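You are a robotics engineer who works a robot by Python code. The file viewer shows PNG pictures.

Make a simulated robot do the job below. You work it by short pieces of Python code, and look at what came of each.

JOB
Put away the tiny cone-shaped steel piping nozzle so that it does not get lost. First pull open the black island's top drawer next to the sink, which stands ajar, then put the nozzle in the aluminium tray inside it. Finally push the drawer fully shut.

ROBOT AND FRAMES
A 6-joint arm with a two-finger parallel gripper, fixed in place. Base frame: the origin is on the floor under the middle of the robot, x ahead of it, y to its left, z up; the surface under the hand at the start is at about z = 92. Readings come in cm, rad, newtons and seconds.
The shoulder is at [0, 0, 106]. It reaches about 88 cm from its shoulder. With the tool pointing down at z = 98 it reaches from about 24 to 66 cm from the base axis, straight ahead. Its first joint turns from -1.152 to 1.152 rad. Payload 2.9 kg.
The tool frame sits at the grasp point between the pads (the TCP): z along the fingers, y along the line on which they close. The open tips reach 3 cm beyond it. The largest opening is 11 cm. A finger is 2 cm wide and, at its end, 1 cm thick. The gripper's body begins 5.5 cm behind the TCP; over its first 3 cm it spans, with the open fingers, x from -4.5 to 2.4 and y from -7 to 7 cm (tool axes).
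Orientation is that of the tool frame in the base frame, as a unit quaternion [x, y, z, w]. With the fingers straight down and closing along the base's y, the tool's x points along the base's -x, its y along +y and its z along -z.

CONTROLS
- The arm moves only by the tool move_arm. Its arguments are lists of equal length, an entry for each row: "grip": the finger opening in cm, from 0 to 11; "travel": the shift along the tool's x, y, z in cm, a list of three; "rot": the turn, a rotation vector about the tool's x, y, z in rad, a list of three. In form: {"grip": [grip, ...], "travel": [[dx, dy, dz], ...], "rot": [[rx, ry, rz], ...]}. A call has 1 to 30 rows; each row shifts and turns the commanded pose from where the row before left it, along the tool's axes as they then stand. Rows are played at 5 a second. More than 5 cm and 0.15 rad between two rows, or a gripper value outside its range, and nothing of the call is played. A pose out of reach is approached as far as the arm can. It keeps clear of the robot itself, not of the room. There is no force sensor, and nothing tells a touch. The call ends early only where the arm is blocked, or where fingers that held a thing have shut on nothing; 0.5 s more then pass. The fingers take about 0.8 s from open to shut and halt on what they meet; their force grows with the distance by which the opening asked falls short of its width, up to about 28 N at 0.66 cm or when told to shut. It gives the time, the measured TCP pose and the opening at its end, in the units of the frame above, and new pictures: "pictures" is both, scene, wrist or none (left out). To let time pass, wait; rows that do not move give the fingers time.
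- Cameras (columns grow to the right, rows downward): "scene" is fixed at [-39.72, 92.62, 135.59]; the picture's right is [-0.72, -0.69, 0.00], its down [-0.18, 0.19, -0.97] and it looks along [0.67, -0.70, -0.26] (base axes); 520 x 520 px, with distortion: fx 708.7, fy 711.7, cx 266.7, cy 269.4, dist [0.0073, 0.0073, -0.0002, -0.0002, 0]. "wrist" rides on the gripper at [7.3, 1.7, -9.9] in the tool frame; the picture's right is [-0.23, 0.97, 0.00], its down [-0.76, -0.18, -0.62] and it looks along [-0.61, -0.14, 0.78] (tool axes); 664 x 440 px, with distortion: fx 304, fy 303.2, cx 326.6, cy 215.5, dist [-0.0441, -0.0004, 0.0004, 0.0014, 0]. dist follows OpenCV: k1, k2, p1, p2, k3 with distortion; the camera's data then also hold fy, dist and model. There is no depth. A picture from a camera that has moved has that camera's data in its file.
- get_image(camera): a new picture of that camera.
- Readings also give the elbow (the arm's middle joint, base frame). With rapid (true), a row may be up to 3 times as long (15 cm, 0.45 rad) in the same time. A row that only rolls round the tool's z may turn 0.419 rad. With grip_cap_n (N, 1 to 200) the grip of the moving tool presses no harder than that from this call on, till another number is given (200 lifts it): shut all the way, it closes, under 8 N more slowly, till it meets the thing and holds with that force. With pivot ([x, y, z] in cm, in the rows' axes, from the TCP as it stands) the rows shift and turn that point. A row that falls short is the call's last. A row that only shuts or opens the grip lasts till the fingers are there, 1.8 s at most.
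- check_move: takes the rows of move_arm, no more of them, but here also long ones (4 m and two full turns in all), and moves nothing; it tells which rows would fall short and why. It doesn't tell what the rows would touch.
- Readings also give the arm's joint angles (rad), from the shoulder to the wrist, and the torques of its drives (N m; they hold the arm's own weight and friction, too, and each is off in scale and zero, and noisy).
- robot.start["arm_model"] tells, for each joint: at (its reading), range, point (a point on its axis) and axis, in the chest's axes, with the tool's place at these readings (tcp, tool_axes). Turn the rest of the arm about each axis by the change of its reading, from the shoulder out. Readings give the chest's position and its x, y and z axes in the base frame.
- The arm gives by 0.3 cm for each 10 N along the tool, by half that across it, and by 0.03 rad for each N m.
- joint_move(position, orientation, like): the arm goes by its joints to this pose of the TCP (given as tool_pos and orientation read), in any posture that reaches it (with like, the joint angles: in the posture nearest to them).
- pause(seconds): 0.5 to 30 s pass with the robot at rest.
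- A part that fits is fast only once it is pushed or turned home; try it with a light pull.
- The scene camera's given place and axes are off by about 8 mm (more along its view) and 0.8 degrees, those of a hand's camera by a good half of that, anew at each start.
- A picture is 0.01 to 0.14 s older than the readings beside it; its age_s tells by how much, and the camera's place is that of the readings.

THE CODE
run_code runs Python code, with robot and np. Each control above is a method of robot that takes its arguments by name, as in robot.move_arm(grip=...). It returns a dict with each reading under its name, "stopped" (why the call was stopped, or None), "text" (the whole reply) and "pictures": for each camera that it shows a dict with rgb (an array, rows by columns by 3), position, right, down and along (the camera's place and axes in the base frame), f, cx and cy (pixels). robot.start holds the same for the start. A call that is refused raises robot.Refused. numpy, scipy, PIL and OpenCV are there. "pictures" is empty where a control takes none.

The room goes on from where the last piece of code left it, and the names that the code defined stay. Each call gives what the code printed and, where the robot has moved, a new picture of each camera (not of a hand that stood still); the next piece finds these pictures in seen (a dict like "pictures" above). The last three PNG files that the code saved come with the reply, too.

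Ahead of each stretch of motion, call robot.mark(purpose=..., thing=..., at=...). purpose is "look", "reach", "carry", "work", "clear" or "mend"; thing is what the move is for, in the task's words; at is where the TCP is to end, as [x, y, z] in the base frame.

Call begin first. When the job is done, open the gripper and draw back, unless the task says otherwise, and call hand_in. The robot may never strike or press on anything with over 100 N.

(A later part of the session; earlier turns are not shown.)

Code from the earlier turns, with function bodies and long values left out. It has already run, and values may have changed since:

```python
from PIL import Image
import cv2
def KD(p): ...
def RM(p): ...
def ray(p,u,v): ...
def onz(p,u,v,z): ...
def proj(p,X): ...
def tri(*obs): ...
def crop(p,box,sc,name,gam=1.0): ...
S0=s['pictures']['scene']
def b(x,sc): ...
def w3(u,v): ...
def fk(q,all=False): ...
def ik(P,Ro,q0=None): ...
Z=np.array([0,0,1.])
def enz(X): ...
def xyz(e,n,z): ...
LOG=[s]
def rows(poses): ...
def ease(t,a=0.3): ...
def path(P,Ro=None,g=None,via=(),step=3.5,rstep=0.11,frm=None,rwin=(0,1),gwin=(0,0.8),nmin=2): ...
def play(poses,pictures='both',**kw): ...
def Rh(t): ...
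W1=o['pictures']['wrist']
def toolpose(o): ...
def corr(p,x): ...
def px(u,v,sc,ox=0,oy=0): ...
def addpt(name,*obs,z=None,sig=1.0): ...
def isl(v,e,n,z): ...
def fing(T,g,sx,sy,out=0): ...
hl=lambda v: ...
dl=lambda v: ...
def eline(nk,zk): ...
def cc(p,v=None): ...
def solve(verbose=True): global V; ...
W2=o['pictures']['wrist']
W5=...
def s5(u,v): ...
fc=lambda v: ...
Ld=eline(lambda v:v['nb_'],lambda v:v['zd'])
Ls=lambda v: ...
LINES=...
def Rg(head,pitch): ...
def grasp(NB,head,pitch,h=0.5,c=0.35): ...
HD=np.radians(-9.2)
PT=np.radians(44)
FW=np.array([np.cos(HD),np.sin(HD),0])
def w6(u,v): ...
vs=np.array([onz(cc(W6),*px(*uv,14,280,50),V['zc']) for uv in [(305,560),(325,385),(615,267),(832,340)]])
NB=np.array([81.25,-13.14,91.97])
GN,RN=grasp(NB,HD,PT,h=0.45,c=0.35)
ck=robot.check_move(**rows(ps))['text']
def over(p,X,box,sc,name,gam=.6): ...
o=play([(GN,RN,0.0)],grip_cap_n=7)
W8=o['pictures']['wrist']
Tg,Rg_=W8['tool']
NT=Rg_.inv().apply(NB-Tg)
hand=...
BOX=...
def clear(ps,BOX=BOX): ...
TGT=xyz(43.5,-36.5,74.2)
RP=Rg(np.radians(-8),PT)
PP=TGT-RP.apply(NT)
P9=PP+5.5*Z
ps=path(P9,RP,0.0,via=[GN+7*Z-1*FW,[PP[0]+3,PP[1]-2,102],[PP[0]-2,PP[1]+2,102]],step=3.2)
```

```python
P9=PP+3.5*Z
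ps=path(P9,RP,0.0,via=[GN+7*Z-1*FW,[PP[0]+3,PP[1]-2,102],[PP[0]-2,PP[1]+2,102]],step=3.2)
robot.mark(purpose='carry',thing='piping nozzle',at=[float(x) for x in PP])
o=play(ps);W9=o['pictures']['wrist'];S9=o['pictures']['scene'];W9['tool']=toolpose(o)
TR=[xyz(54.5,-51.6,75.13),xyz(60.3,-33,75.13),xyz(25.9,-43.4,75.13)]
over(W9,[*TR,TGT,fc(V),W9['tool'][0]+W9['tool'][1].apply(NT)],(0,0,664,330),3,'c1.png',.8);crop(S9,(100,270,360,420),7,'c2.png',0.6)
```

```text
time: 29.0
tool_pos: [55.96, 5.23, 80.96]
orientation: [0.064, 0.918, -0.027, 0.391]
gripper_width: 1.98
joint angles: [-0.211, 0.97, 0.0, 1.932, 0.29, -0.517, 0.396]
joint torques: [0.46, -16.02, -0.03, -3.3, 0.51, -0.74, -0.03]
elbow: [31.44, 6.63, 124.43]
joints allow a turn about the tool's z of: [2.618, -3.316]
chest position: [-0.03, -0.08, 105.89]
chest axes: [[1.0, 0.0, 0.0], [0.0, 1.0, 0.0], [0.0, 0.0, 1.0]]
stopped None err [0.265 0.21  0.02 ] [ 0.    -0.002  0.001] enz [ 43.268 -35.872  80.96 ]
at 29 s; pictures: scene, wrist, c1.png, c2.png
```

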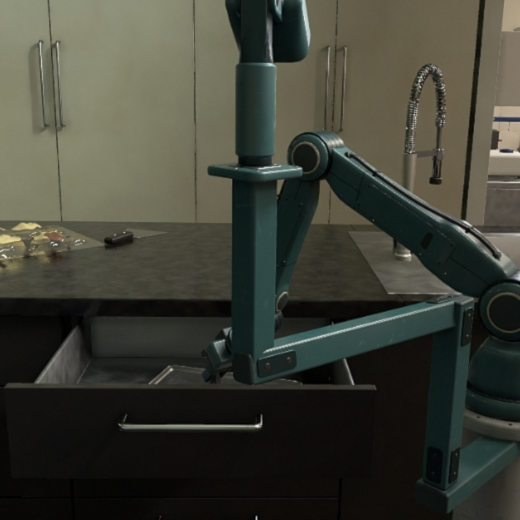

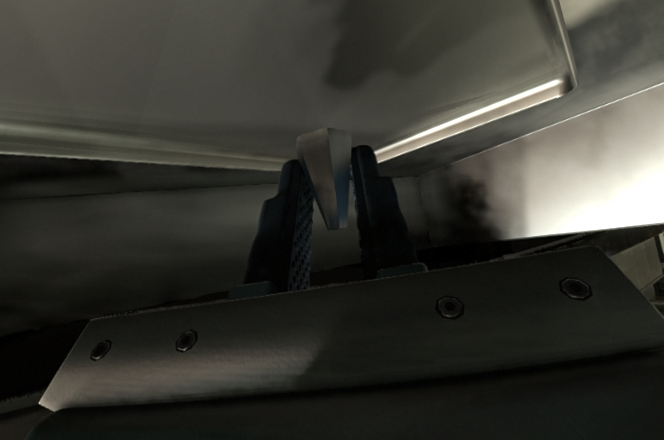

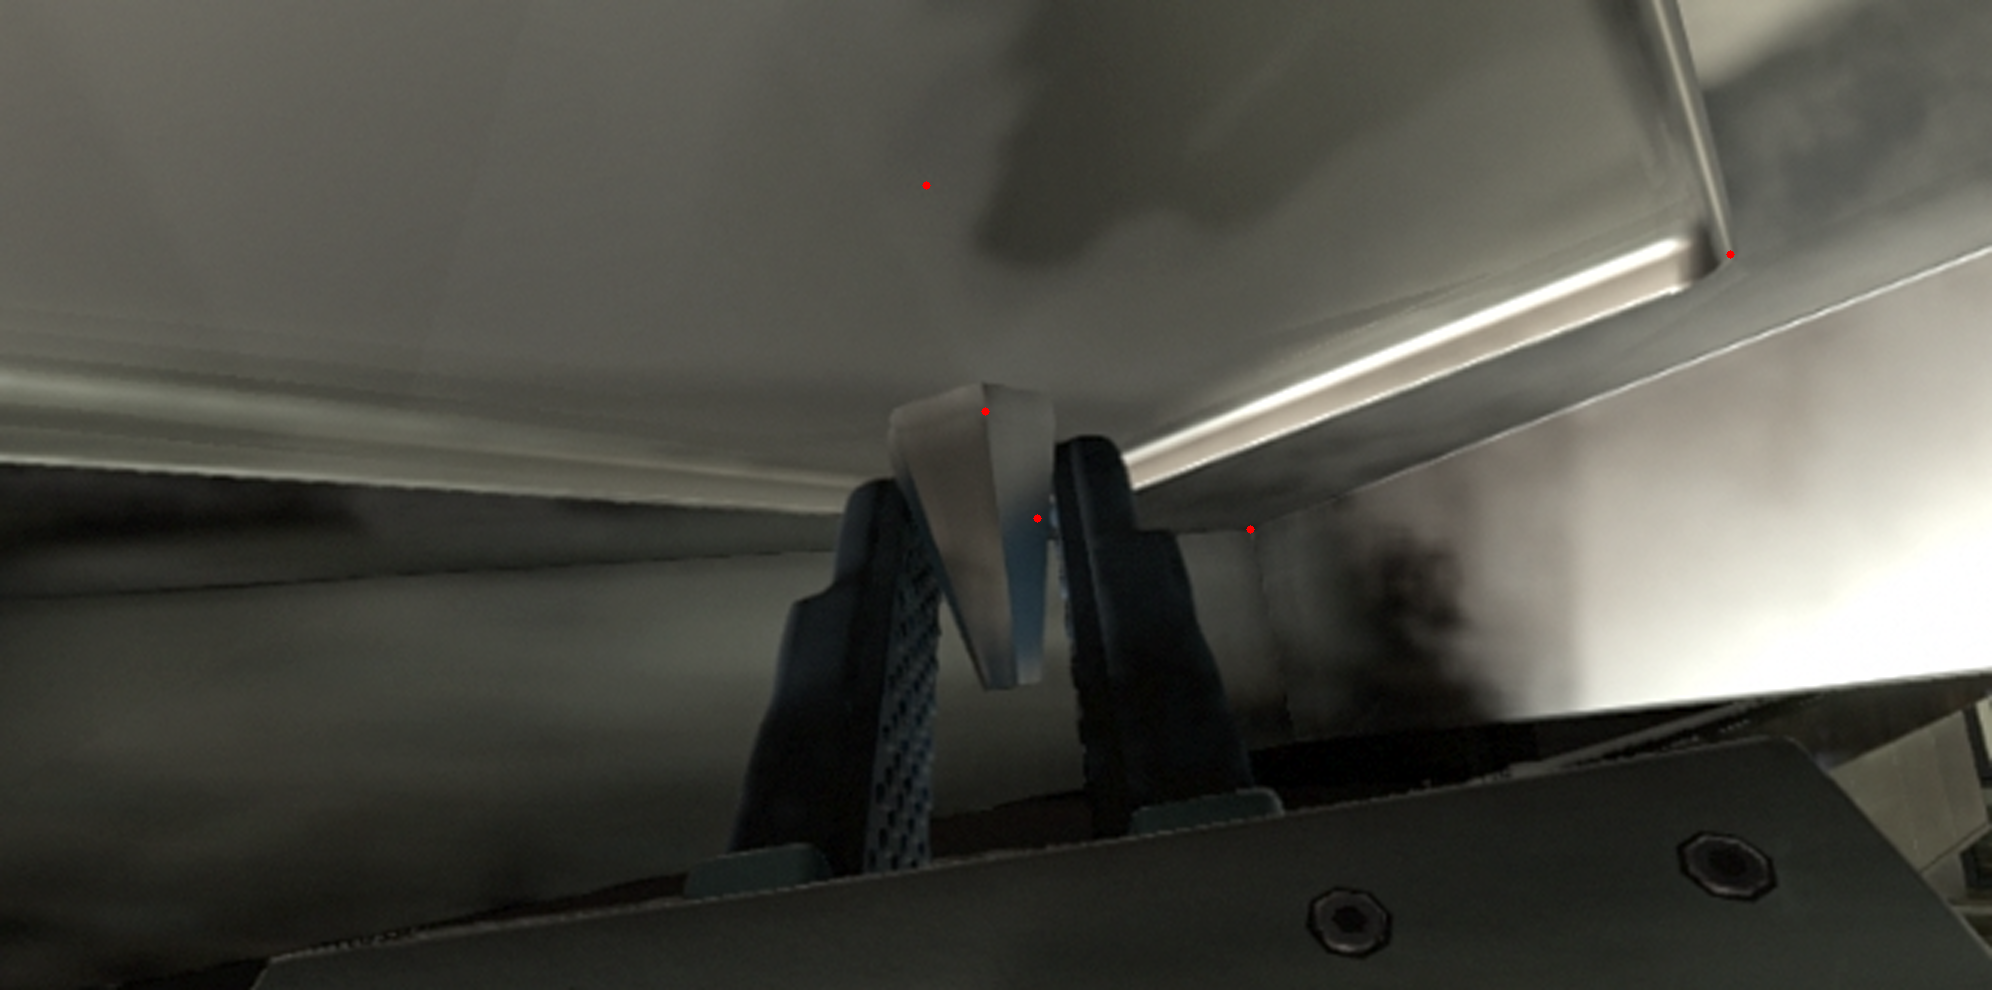

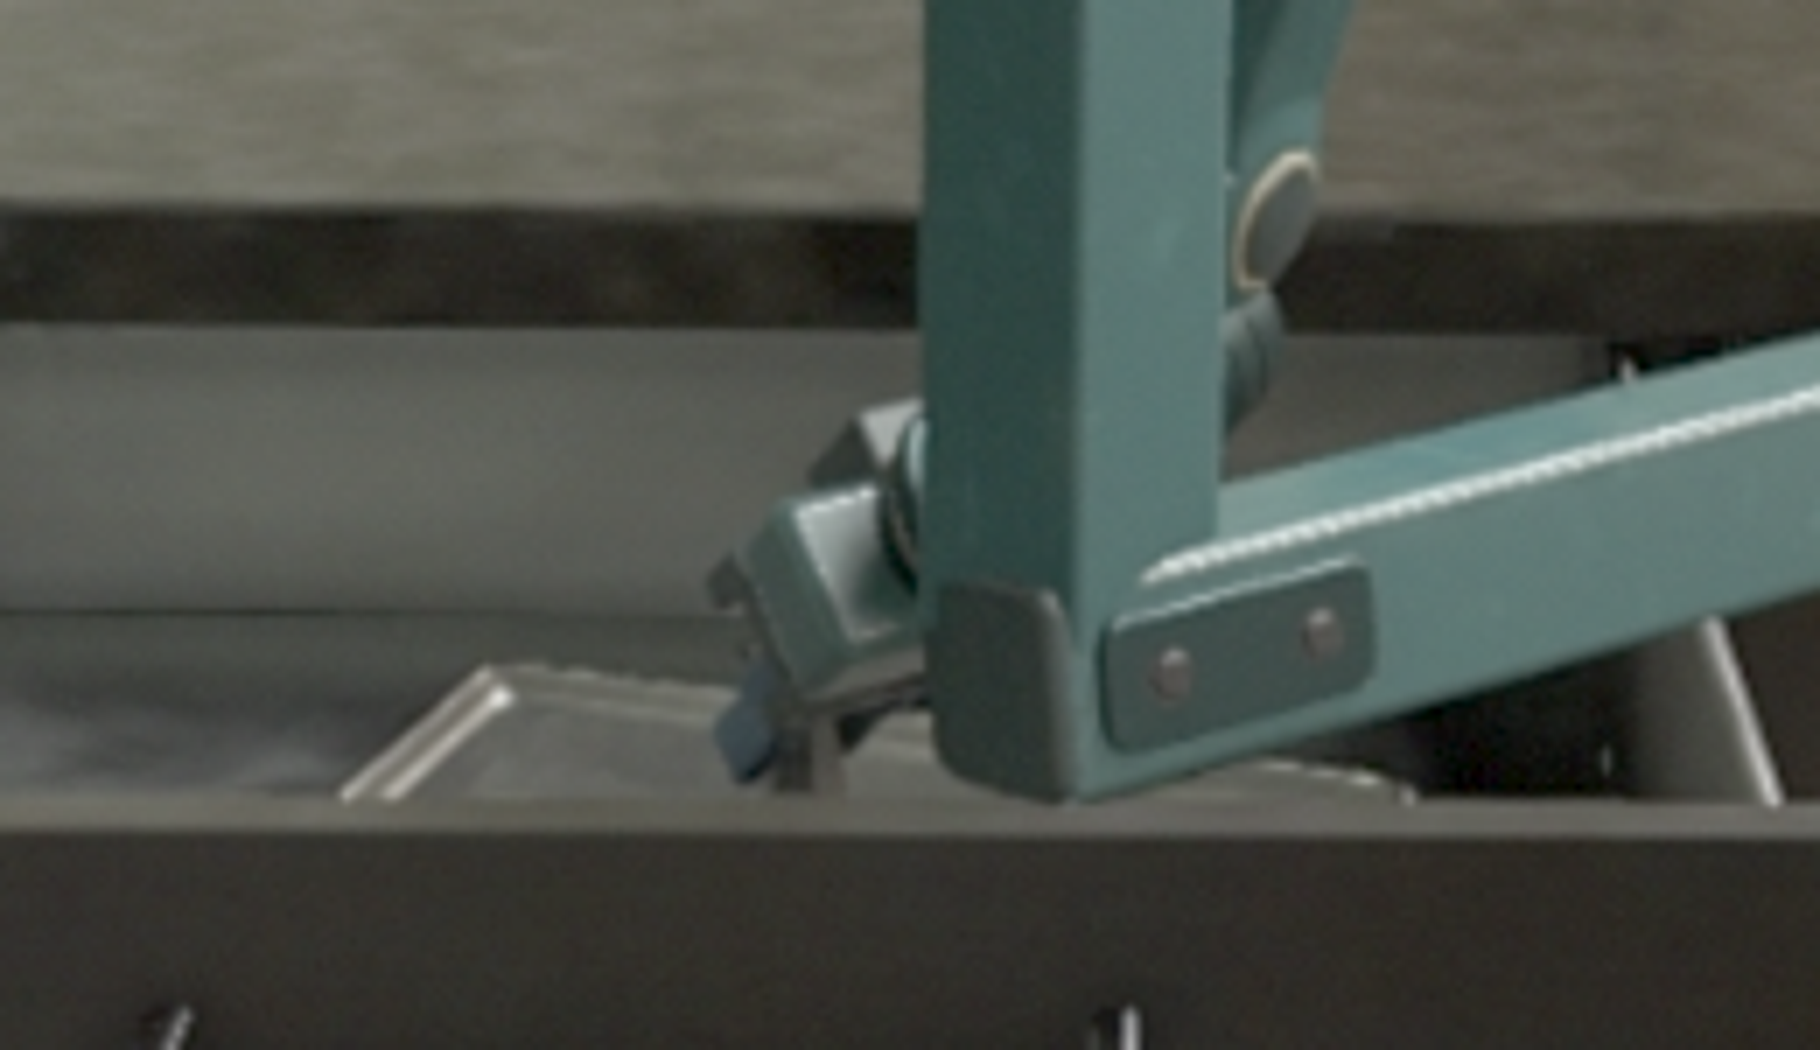

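```python
LINES+=[(W9,px(1988,249,3),Ls,1,'Ls9'),(W9,px(1450,455,3),Ls,1,'Ls9'),(W9,px(50,597,3),Ld,1,'Ld9'),(W9,px(820,551,3),Ld,1,'Ld9')]
solve(False);print('drawer floor',V['zd'],'rim',V['tc2'])
print('tray inner corner',tri((cc(W9),*px(1680,240,3)),(cc(W5),*px(1470,660,12,180,110))))
zt=V['zd']+0.2+(91.97-V['zc']);print(zt)
assert 73.8<zt<74.6
PP[2]=zt-RP.apply(NT)[2]
robot.mark(purpose='carry',thing='piping nozzle',at=[float(x) for x in PP])
o=play(path(PP,RP,0.0,step=0.9));W10=o['pictures']['wrist'];S10=o['pictures']['scene'];W10['tool']=toolpose(o)
over(W10,W10['tool'][0]+W10['tool'][1].apply(Rg_.inv().apply(vs-Tg)),(230,70,450,260),8,'c1.png')
```

```text
fing [2.98  0.942]
fing [1.103 1.906]
fing [-1.187 -1.899]
fing [-1.412 -1.913]
fing [-1.292 -1.606]
nb5 [ 1.516 -0.595]
fing6 [-1.504  0.892]
fing6 [-1.865  0.372]
fing6 [-1.849  1.019]
front -1.45
bar2 1.48
bar2 1.88
front2 1.76
bar4 -1.61
drawer floor 74.02773217720865 rim 75.13362833080824
tray inner corner (array([65.59 , 18.263, 74.729]), [0.04, 0.04])
74.25167522960041
time: 30.5
tool_pos: [55.84, 5.21, 77.53]
orientation: [0.065, 0.917, -0.027, 0.392]
gripper_width: 1.98
joint angles: [-0.215, 1.059, 0.0, 1.894, 0.302, -0.565, 0.417]
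joint torques: [0.84, -16.23, 0.03, -2.87, 0.51, -0.48, -0.09]
elbow: [32.44, 7.14, 121.33]
joints allow a turn about the tool's z of: [2.443, -3.316]
chest position: [-0.03, -0.08, 105.89]
chest axes: [[1.0, 0.0, 0.0], [0.0, 1.0, 0.0], [0.0, 0.0, 1.0]]
stopped None err [0.145 0.19  0.039] [ 0.001 -0.005 -0.001] enz [ 43.169 -35.801  77.53 ]
at 31 s; pictures: scene, wrist, c1.png
```

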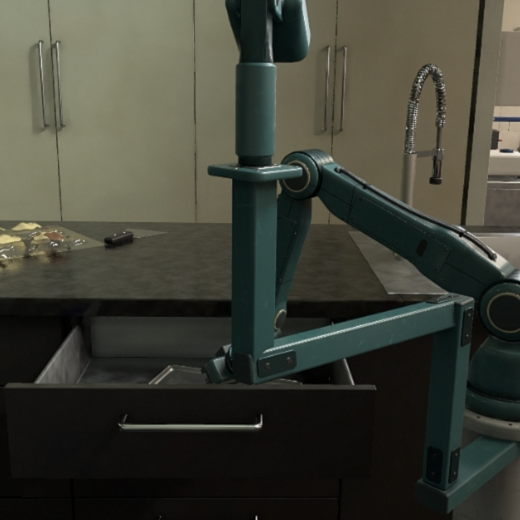

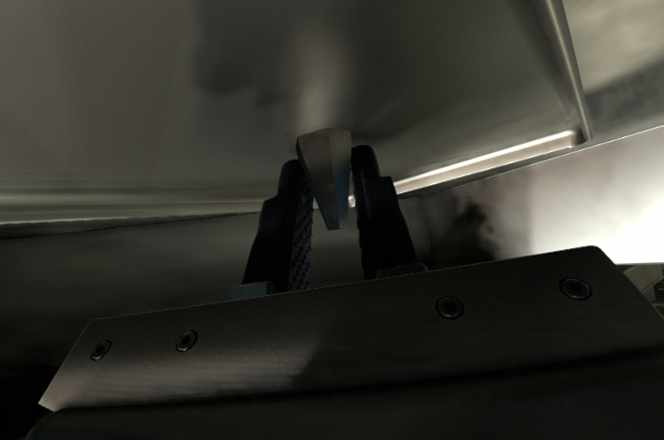

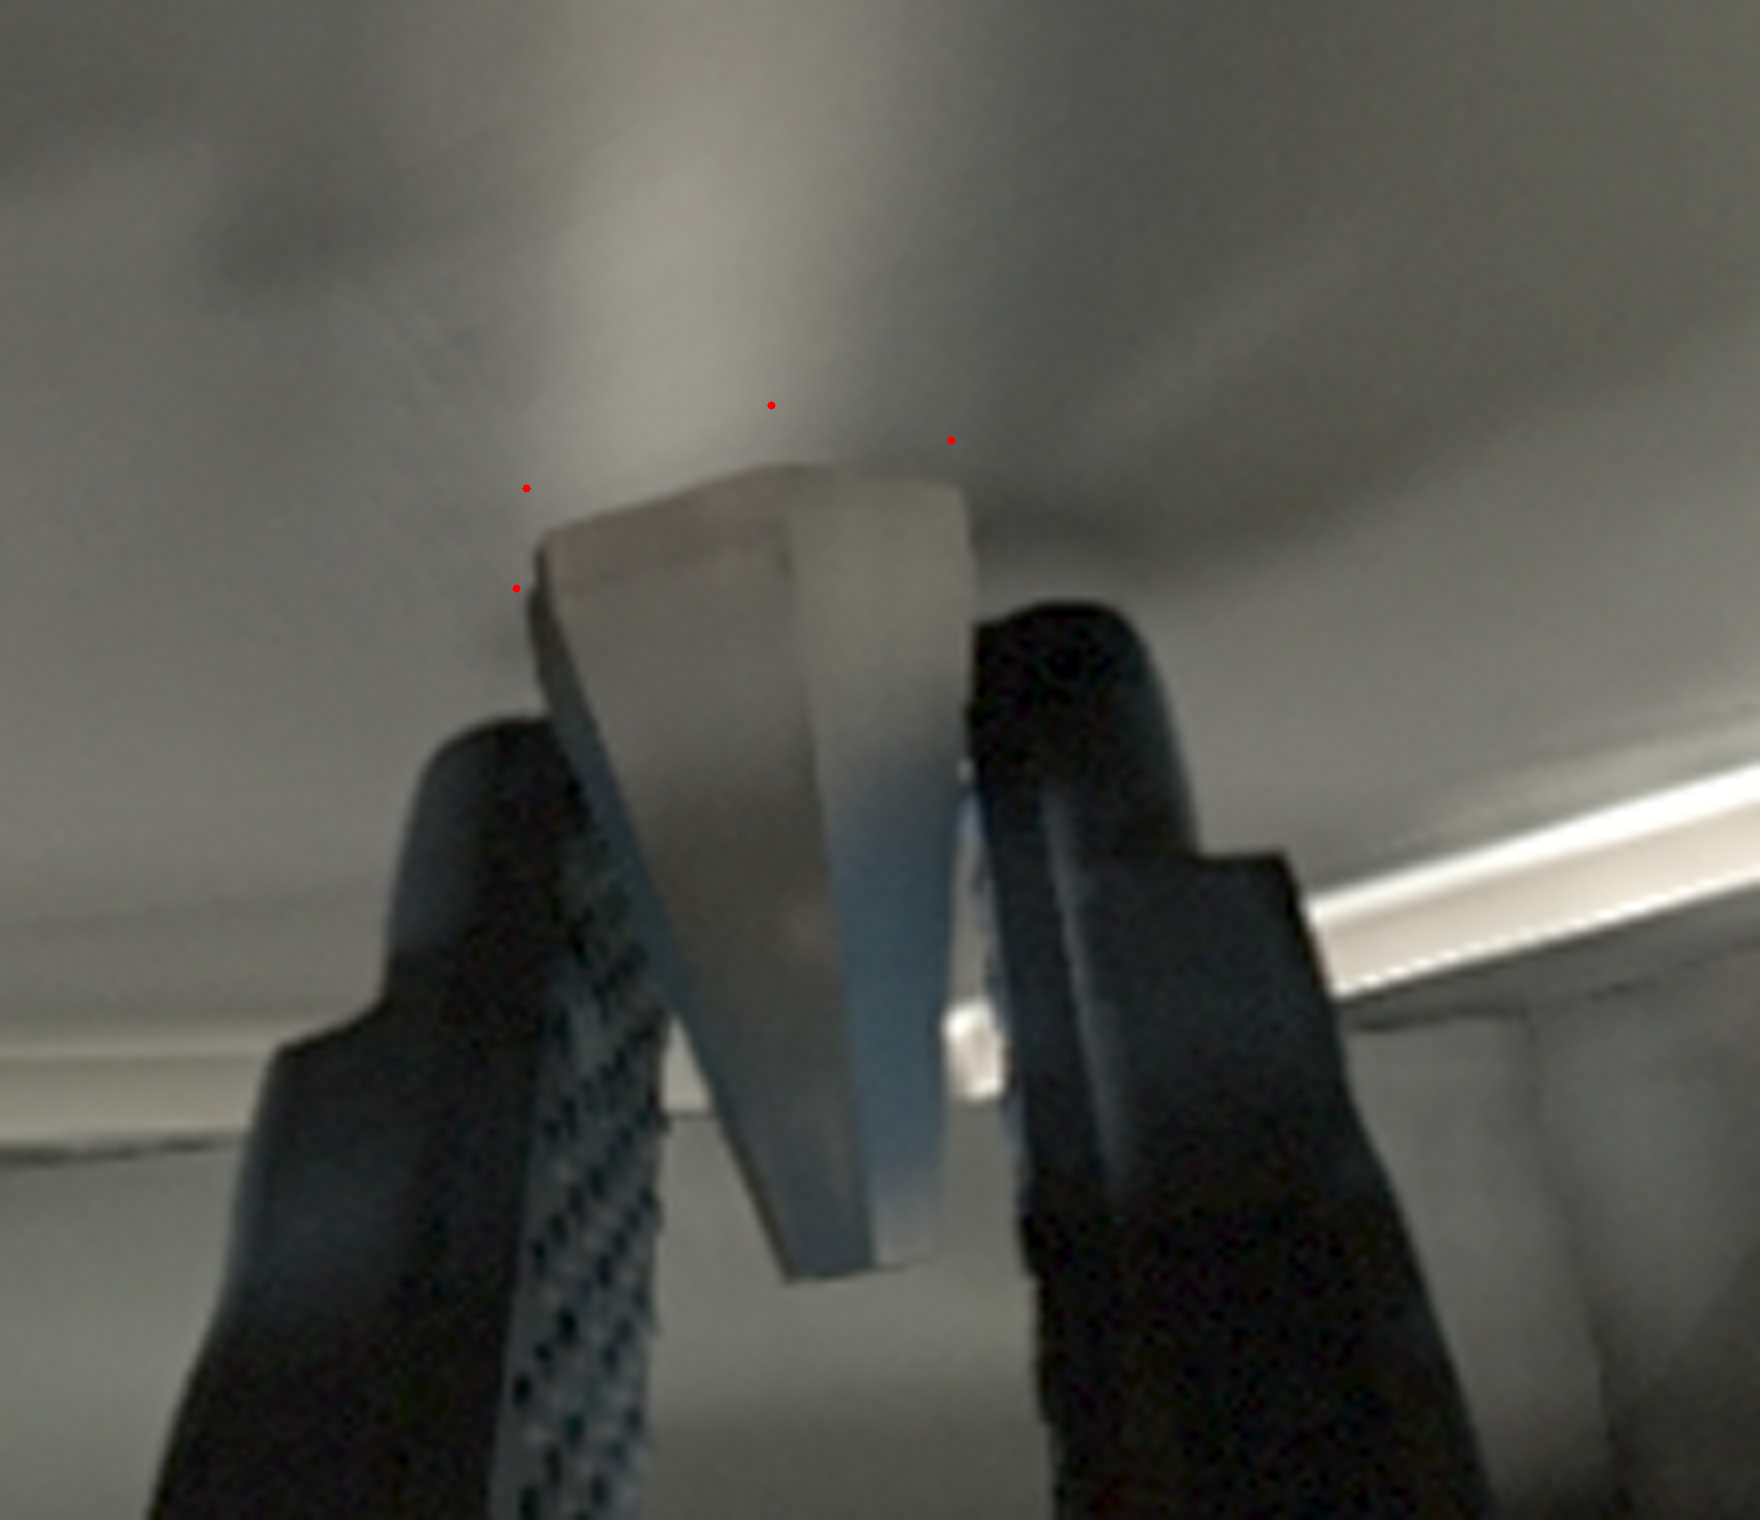

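```python
for nm in ['W0','W1','W2','W3','W4','W5','W6','W7','W8','W9','W10']:
    p=globals()[nm];T,Rr=p['tool'];print(nm,Rr.inv().apply(p['position']-T),Rr.inv().apply(p['along']),Rr.inv().apply(p['right']))
c8=cc(W8);nbc=(NB-c8['position'])@RM(c8)
for p in (W9,W10): c=cc(p);print('nozzle base by camera',c['position']+RM(c)@nbc,'by tool',p['tool'][0]+p['tool'][1].apply(NT))
crop(W10,(480,80,664,180),9,'c1.png',.9);crop(W9,(480,40,664,140),9,'c2.png',.9)
```

```text
W0 [ 7.356  1.705 -9.809] [-0.608 -0.142  0.781] [-0.229  0.973 -0.002]
W1 [ 7.215  1.803 -9.963] [-0.607 -0.141  0.782] [-0.226  0.974  0.001]
W2 [  7.285   1.671 -10.004] [-0.607 -0.141  0.782] [-0.229  0.973 -0.002]
W3 [ 7.266  1.648 -9.873] [-0.609 -0.14   0.781] [-0.225  0.974 -0.001]
W4 [ 7.295  1.707 -9.917] [-0.607 -0.139  0.782] [-0.225  0.974 -0.002]
W5 [ 7.222  1.691 -9.936] [-0.607 -0.144  0.782] [-0.228  0.974  0.002]
W6 [ 7.245  1.848 -9.829] [-0.605 -0.143  0.783] [-0.227  0.974  0.002]
W7 [ 7.377  1.835 -9.872] [-0.606 -0.14   0.783] [-0.226  0.974 -0.001]
W8 [ 7.384  1.835 -9.865] [-0.606 -0.14   0.783] [-0.226  0.974 -0.001]
W9 [ 7.315  1.542 -9.92 ] [-0.608 -0.144  0.781] [-0.23   0.973  0.   ]
W10 [ 7.075  1.813 -9.856] [-0.607 -0.141  0.782] [-0.227  0.974  0.   ]
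nozzle base by camera [56.807  4.818 77.845] by tool [56.841  5.161 77.723]
nozzle base by camera [56.943  5.065 74.526] by tool [56.73   5.141 74.295]
at 31 s; pictures: c1.png, c2.png
```

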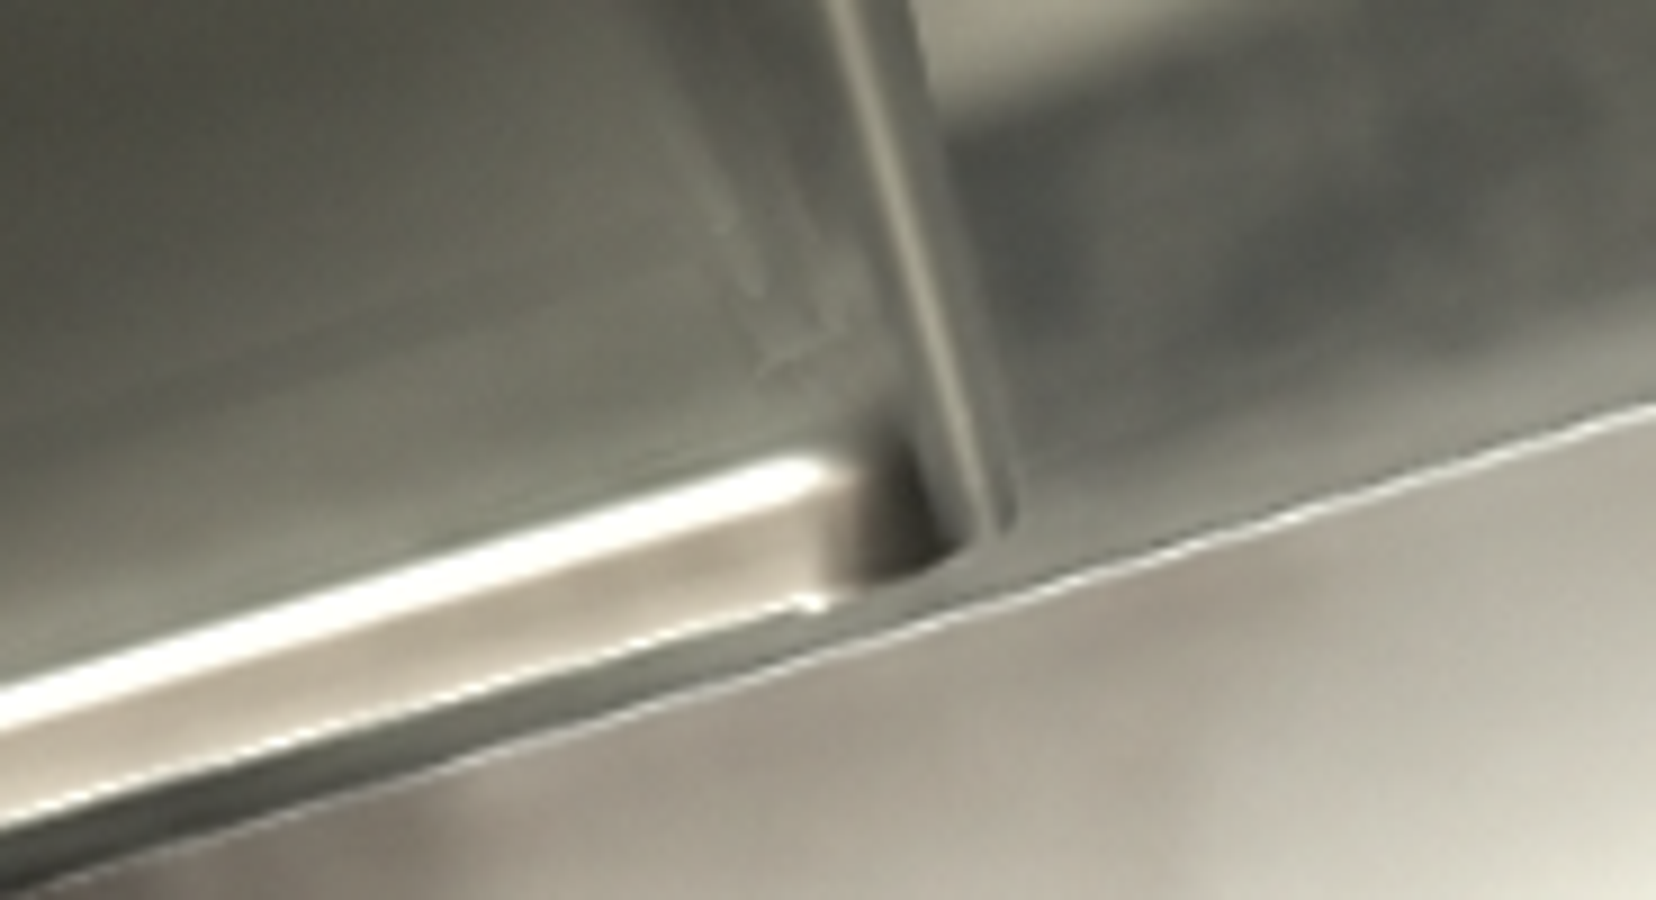

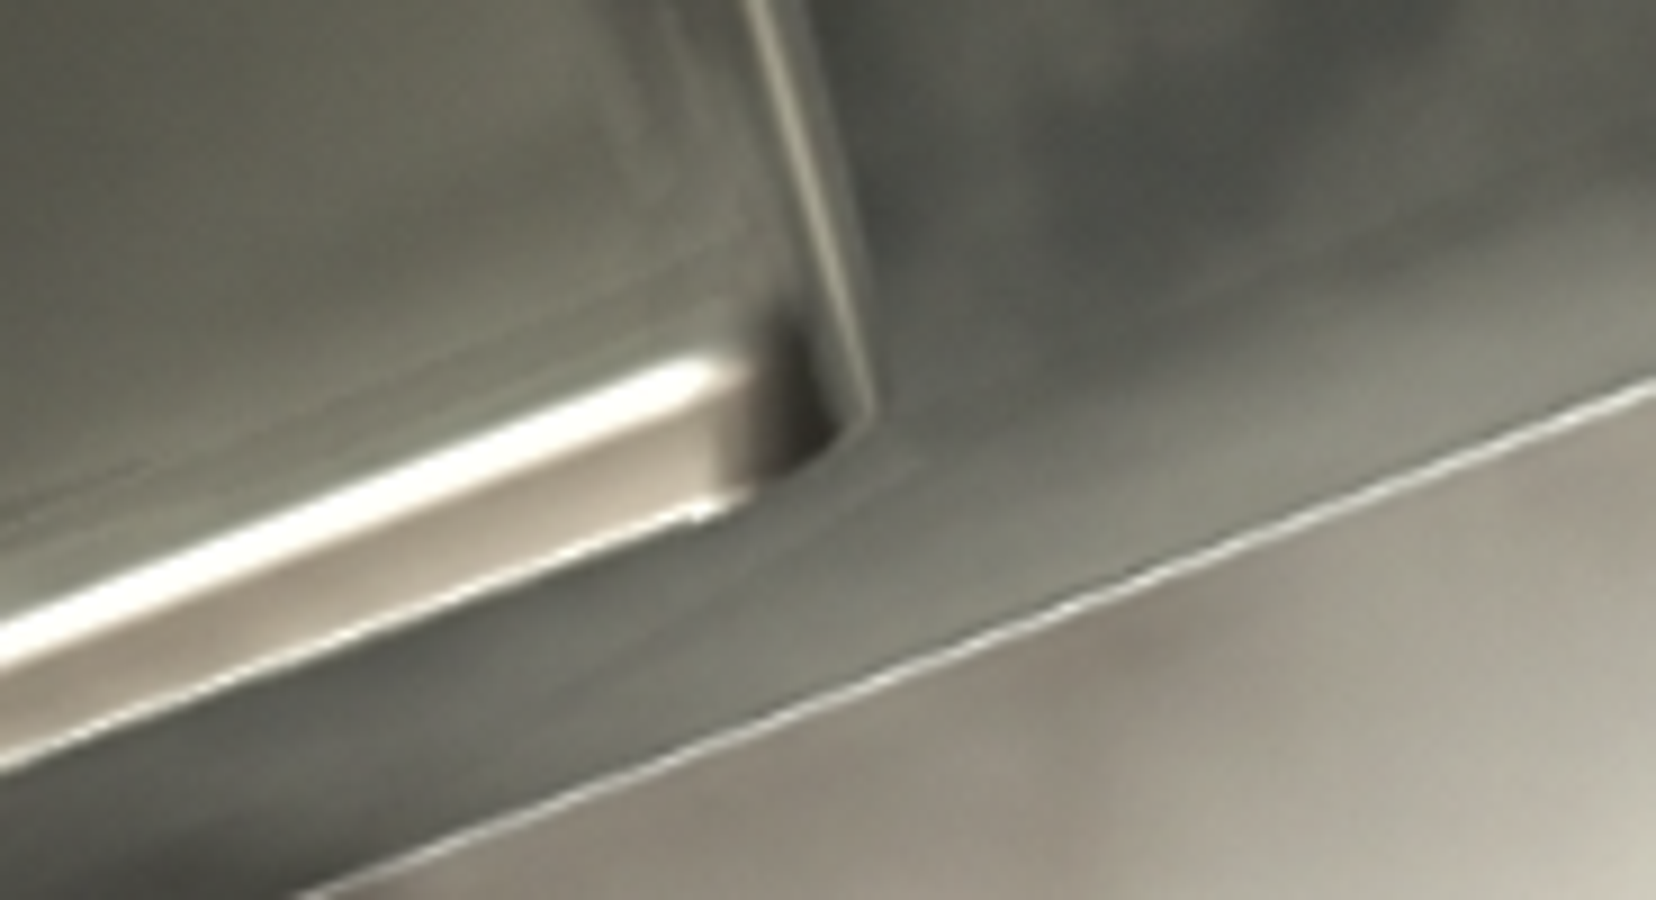

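```python
def fitline(obs):
    A=[];bb=[]
    for p,uv in obs:
        oo,d=ray(cc(p),*uv);oo,d=enz(oo)[1:],enz(d)[1:];nn=np.array([-d[1],d[0]])/np.linalg.norm(d);A.append(nn);bb.append(nn@oo)
    x=np.linalg.lstsq(np.array(A),np.array(bb),rcond=None)[0];return x,np.array(A)@x-bb
print('bar1',fitline([(W1,px(920,5,3)),(W1,px(1043,540,3)),(W2,px(843,0,3)),(W2,px(1070,840,3)),(S0,px(800,319,5,40,290))]))
print('bar2',fitline([(W1,px(955,0,3)),(W1,px(1029,370,3)),(W2,px(940,0,3)),(W2,px(1051,505,3)),(S0,px(830,636,5,40,290))]))
print('gap',fitline([(W1,px(1031,0,3)),(W1,px(1100,420,3)),(W2,px(1044,0,3)),(W2,px(1110,410,3)),(S0,px(600,1493,3))]))
# mast direction
o1,d1=ray(cc(S0),*px(1335,910,3));_,d2=ray(cc(S0),*px(790,1055,3));dd=np.cross(np.cross(d1,d2),Z);print('beam dir',dd/np.linalg.norm(dd))
RS=Rg(np.radians(-45),np.radians(56))
def pushpose(nbar): return xyz(46,nbar,82.8)-RS.apply([-1.62,0,1.3])
PS=pushpose(-8.5+2.0)
for nb_ in(-6.5,-20,-35,-45.3): print(nb_,ik(pushpose(nb_),RS),enz(pushpose(nb_)),clear([(pushpose(nb_),RS,0)])[0]['counter'])
PU=PP+6*Z-1.5*FW
psA=[(PP,RP,4.6)]+path(PU,RP,4.6,step=2,frm=(PP,RP,4.6))
psB=path(PS,RS,1.5,via=[PU+16*Z-2*FW,xyz(45,-12,103),xyz(46,1,98)],step=4,frm=(PU,RP,4.6),rwin=(0.2,0.85),gwin=(.2,.6))
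print(len(psA),len(psB),clear(psB[:-5]),robot.check_move(**rows(psA+psB))['text'])
for p,r,g in psB: print(enz(p+r.apply([0,0,3])),clear([(p,r,g)],{'front':BOX['front'],'bar':([34,-12,82.1],[58,-7.8,83.5])}))
```

```text
bar1 (array([-39.502,  82.821]), array([-0.085, -0.07 ,  0.048,  0.118, -0.016]))
bar2 (array([-45.436,  66.038]), array([-0.149,  0.057,  0.022,  0.071, -0.002]))
gap (array([-49.549,  44.029]), array([-0.113,  0.083, -0.054,  0.084, -0.   ]))
beam dir [-0.155 -0.988  0.   ]
-6.5 (array([-1.012,  0.929,  0.   ,  1.781,  0.661,  0.48 ,  1.498]), 0.0) [46.    -4.43  82.972] (40.0, 0, 46)
-20 (array([-0.718,  0.925,  0.   ,  1.784,  0.628,  0.319,  1.265]), 0.0) [ 46.    -17.93   82.972] (26.8, 0, 46)
-35 (array([-0.409,  0.987,  0.   ,  1.597,  0.57 ,  0.268,  0.958]), 0.0) [ 46.    -32.93   82.972] (12.9, 0, 46)
-45.3 (array([-0.232,  1.081,  0.   ,  1.345,  0.527,  0.328,  0.745]), 0.0) [ 46.    -43.23   82.972] (3.0, 0, 42)
6 18 ({'counter': (8.5, 2, 46), 'front': (5.3, 3, 58), 'sideR': (11.4, 0, 23), 'floor': (6.5, 0, 65)}, array([-1.039,  0.729,  0.   ,  1.814,  0.737,  0.599,  1.363])) every row is in reach
[ 43.328 -36.298  81.773] ({'front': (6.5, 0, 59), 'bar': (9.6, 0, 58)}, array([-0.225,  0.879,  0.   ,  2.018,  0.297, -0.505,  0.406]))
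[ 43.261 -36.125  82.865] ({'front': (6.3, 0, 59), 'bar': (9.6, 0, 58)}, array([-0.227,  0.848,  0.   ,  2.031,  0.296, -0.487,  0.403]))
[ 43.188 -35.666  84.65 ] ({'front': (5.9, 0, 59), 'bar': (9.6, 0, 58)}, array([-0.236,  0.798,  0.   ,  2.053,  0.299, -0.457,  0.403]))
[ 43.169 -34.661  87.026] ({'front': (5.3, 0, 58), 'bar': (9.9, 0, 58)}, array([-0.26 ,  0.729,  0.   ,  2.082,  0.31 , -0.414,  0.413]))
[ 43.284 -32.789  89.76 ] ({'front': (5.5, 0, 58), 'bar': (10.6, 0, 58)}, array([-0.307,  0.648,  0.   ,  2.118,  0.338, -0.356,  0.443]))
[ 43.464 -29.942  92.355] ({'front': (7.0, 0, 64), 'bar': (11.7, 0, 64)}, array([-0.406,  0.572,  0.   ,  2.131,  0.422, -0.227,  0.561]))
[ 43.74  -26.547  94.278] ({'front': (9.3, 0, 64), 'bar': (13.3, 0, 64)}, array([-0.522,  0.52 ,  0.   ,  2.121,  0.512, -0.076,  0.692]))
[ 44.092 -22.835  95.517] ({'front': (9.3, 0, 55), 'bar': (14.4, 0, 55)}, array([-0.64 ,  0.495,  0.   ,  2.094,  0.592,  0.074,  0.812]))
[ 44.484 -18.947  96.082] ({'front': (7.9, 0, 65), 'bar': (12.8, 0, 65)}, array([-0.754,  0.496,  0.   ,  2.052,  0.659,  0.218,  0.924]))
[ 44.891 -15.     95.929] ({'front': (7.3, 0, 65), 'bar': (11.6, 0, 65)}, array([-0.857,  0.522,  0.   ,  1.997,  0.713,  0.35 ,  1.031]))
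[ 45.285 -11.161  94.915] ({'front': (6.8, 0, 52), 'bar': (10.5, 0, 65)}, array([-0.944,  0.57 ,  0.   ,  1.934,  0.748,  0.464,  1.137]))
[45.622 -7.784 92.793] ({'front': (6.7, 0, 46), 'bar': (8.5, 0, 65)}, array([-1.008,  0.641,  0.   ,  1.87 ,  0.758,  0.551,  1.249]))
[45.824 -5.588 89.524] ({'front': (6.4, 0, 46), 'bar': (6.2, 0, 52)}, array([-1.039,  0.729,  0.   ,  1.814,  0.737,  0.599,  1.363]))
[45.922 -4.996 86.253] ({'front': (6.6, 0, 49), 'bar': (3.9, 0, 49)}, array([-1.041,  0.804,  0.   ,  1.792,  0.706,  0.584,  1.437]))
[45.979 -5.227 83.684] ({'front': (6.3, 0, 49), 'bar': (1.9, 0, 49)}, array([-1.033,  0.859,  0.   ,  1.788,  0.684,  0.54 ,  1.47 ]))
[45.996 -5.651 81.889] ({'front': (5.9, 0, 49), 'bar': (1.3, 0, 49)}, array([-1.023,  0.898,  0.   ,  1.784,  0.671,  0.507,  1.487]))
[46.    -5.985 80.833] ({'front': (5.6, 0, 49), 'bar': (1.2, 0, 49)}, array([-1.015,  0.921,  0.   ,  1.782,  0.664,  0.487,  1.495]))
[46.    -6.108 80.485] ({'front': (5.5, 0, 49), 'bar': (1.4, 0, 49)}, array([-1.012,  0.929,  0.   ,  1.781,  0.661,  0.48 ,  1.498]))
at 31 s; pictures: scene, wrist
```

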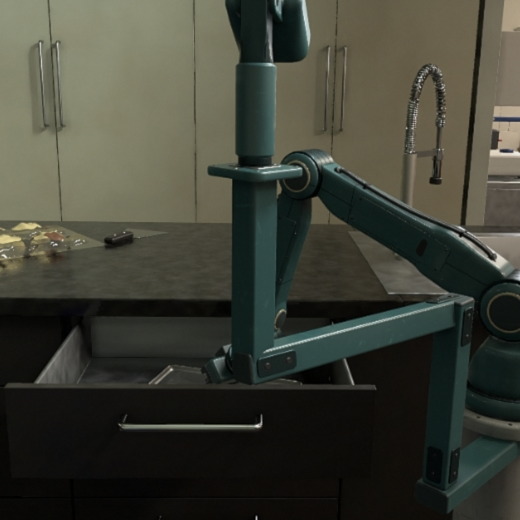

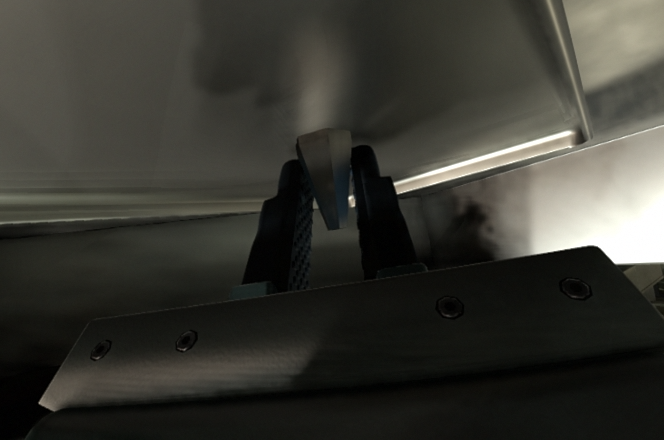

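```python
robot.mark(purpose='clear',thing='piping nozzle',at=[float(x) for x in PU])
o=play(psA);W11=o['pictures']['wrist'];S11=o['pictures']['scene'];W11['tool']=toolpose(o)
crop(W11,(0,0,664,330),3,'c1.png',.8)
```

```text
time: 32.5
tool_pos: [54.31, 5.34, 83.38]
orientation: [0.064, 0.918, -0.027, 0.391]
gripper_width: 4.56
joint angles: [-0.225, 0.89, 0.0, 2.009, 0.298, -0.511, 0.408]
joint torques: [0.16, -15.67, -0.12, -2.82, 0.56, -0.6, -0.05]
elbow: [29.66, 6.87, 127.06]
joints allow a turn about the tool's z of: [2.618, -3.316]
chest position: [-0.03, -0.08, 105.89]
chest axes: [[1.0, 0.0, 0.0], [0.0, 1.0, 0.0], [0.0, 0.0, 1.0]]
stopped None err [ 0.096  0.08  -0.111] [ 0.    -0.002  0.001] enz [ 42.179 -34.627  83.38 ]
at 33 s; pictures: scene, wrist, c1.png
```

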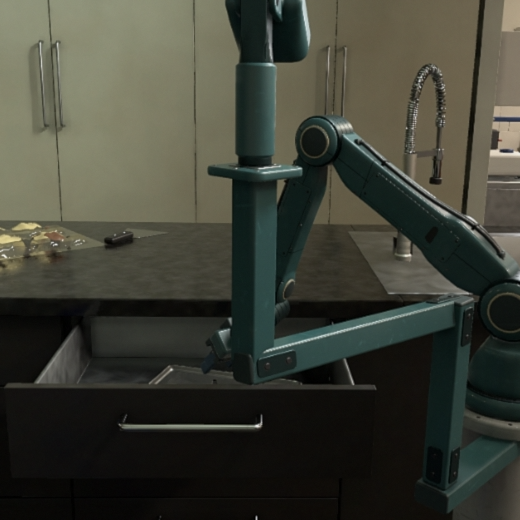

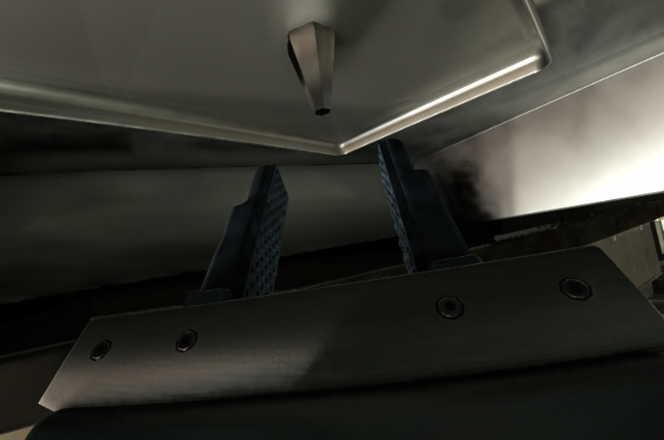

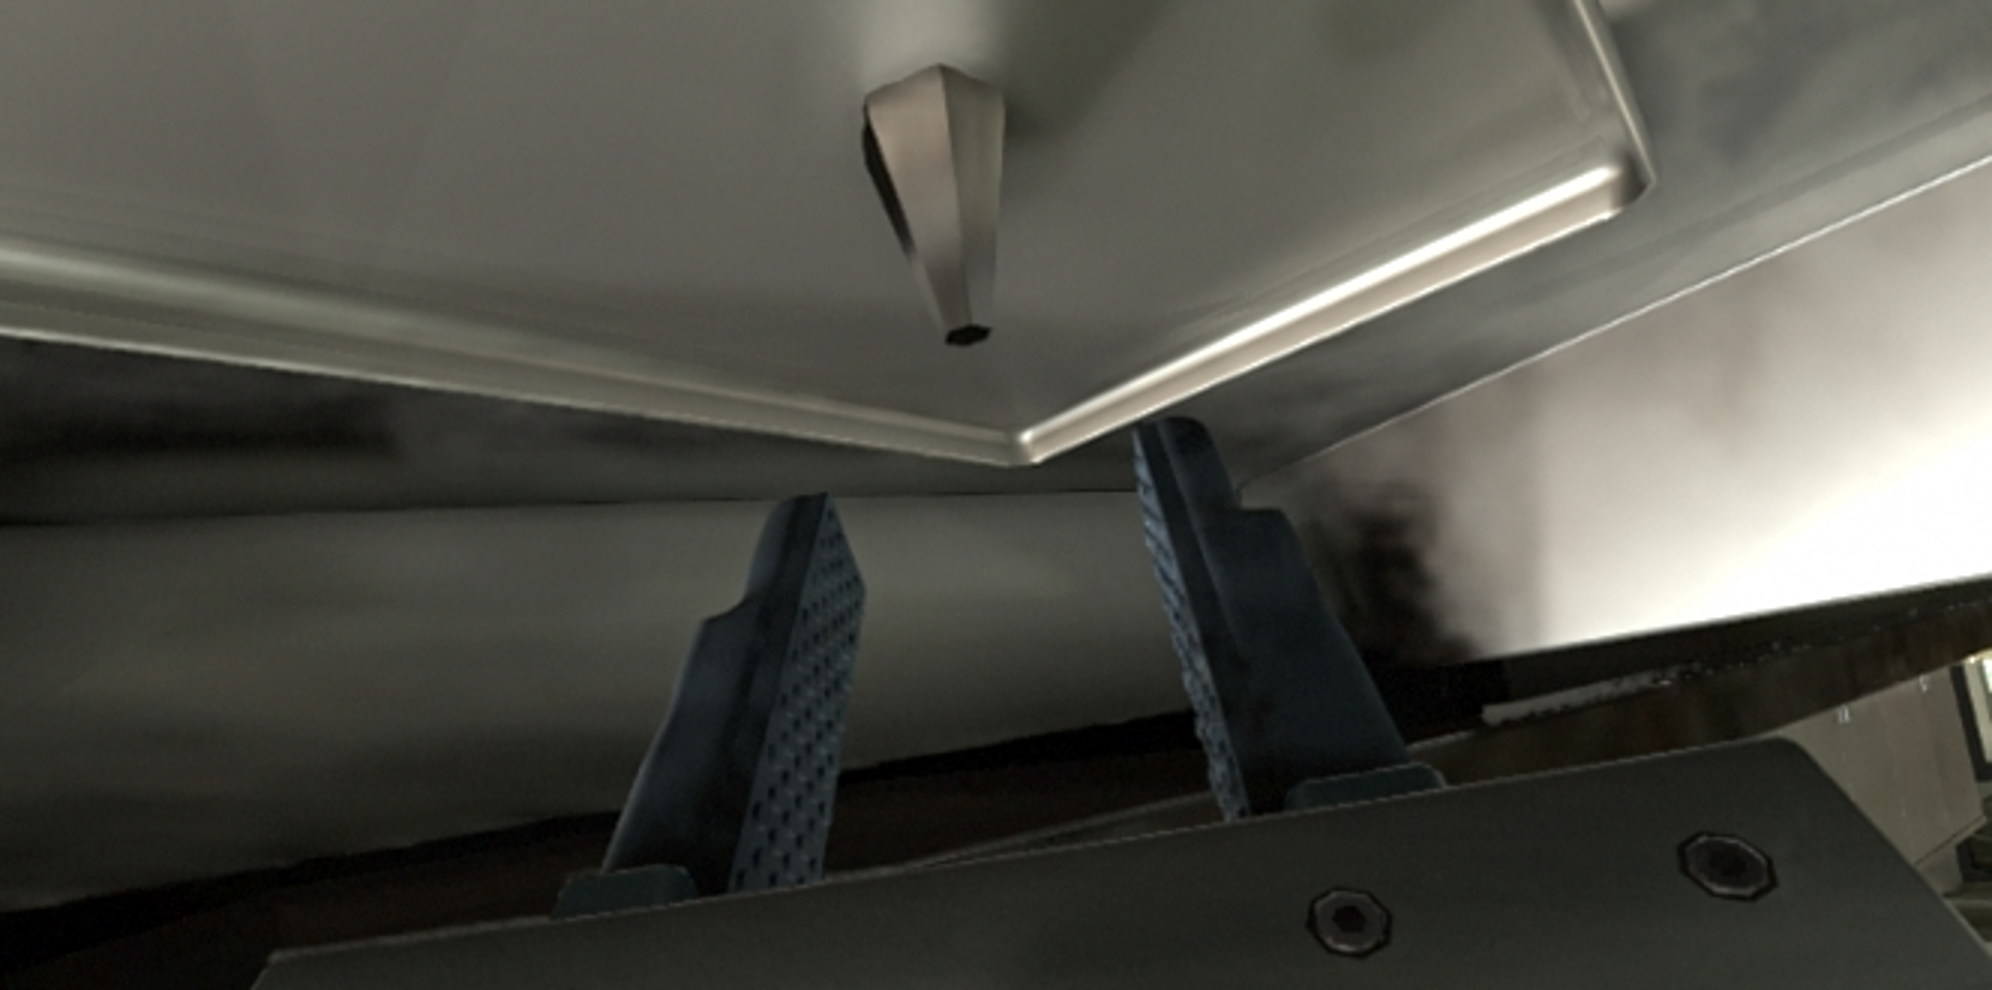

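```python
PS=pushpose(-8.5+2.5)
psB=path(PS,RS,2.4,via=[PU+16*Z-2*FW,xyz(45,-12,103),xyz(46,1,98)],step=4,rwin=(0.2,0.85),gwin=(.2,.6))
ck=robot.check_move(**rows(psB))['text'];print(ck)
if 'every row' in ck:
    robot.mark(purpose='reach',thing='top drawer handle',at=[float(x) for x in PS])
    o=play(psB,grip_cap_n=200);W12=o['pictures']['wrist'];S12=o['pictures']['scene'];W12['tool']=toolpose(o)
    over(W12,[xyz(e,-8.5,82.8) for e in range(36,57,2)],(0,0,664,440),3,'c1.png',.7);crop(S12,(0,230,400,500),5,'c2.png',0.6)
```

```text
every row is in reach
time: 36.5
tool_pos: [35.61, 29.77, 83.06]
orientation: [0.367, 0.883, -0.112, 0.271]
gripper_width: 2.36
joint angles: [-1.019, 0.93, 0.0, 1.772, 0.665, 0.487, 1.501]
joint torques: [0.34, -15.52, -0.29, -3.74, 0.95, -0.13, -0.02]
elbow: [16.2, 26.44, 125.69]
joints allow a turn about the tool's z of: [1.396, -4.363]
chest position: [-0.03, -0.08, 105.89]
chest axes: [[1.0, 0.0, 0.0], [0.0, 1.0, 0.0], [0.0, 0.0, 1.0]]
stopped None err [0.304 0.022 0.088] [-0.    -0.002 -0.002] enz [46.231 -4.13  83.06 ]
at 36 s; pictures: scene, wrist, c1.png, c2.png
```

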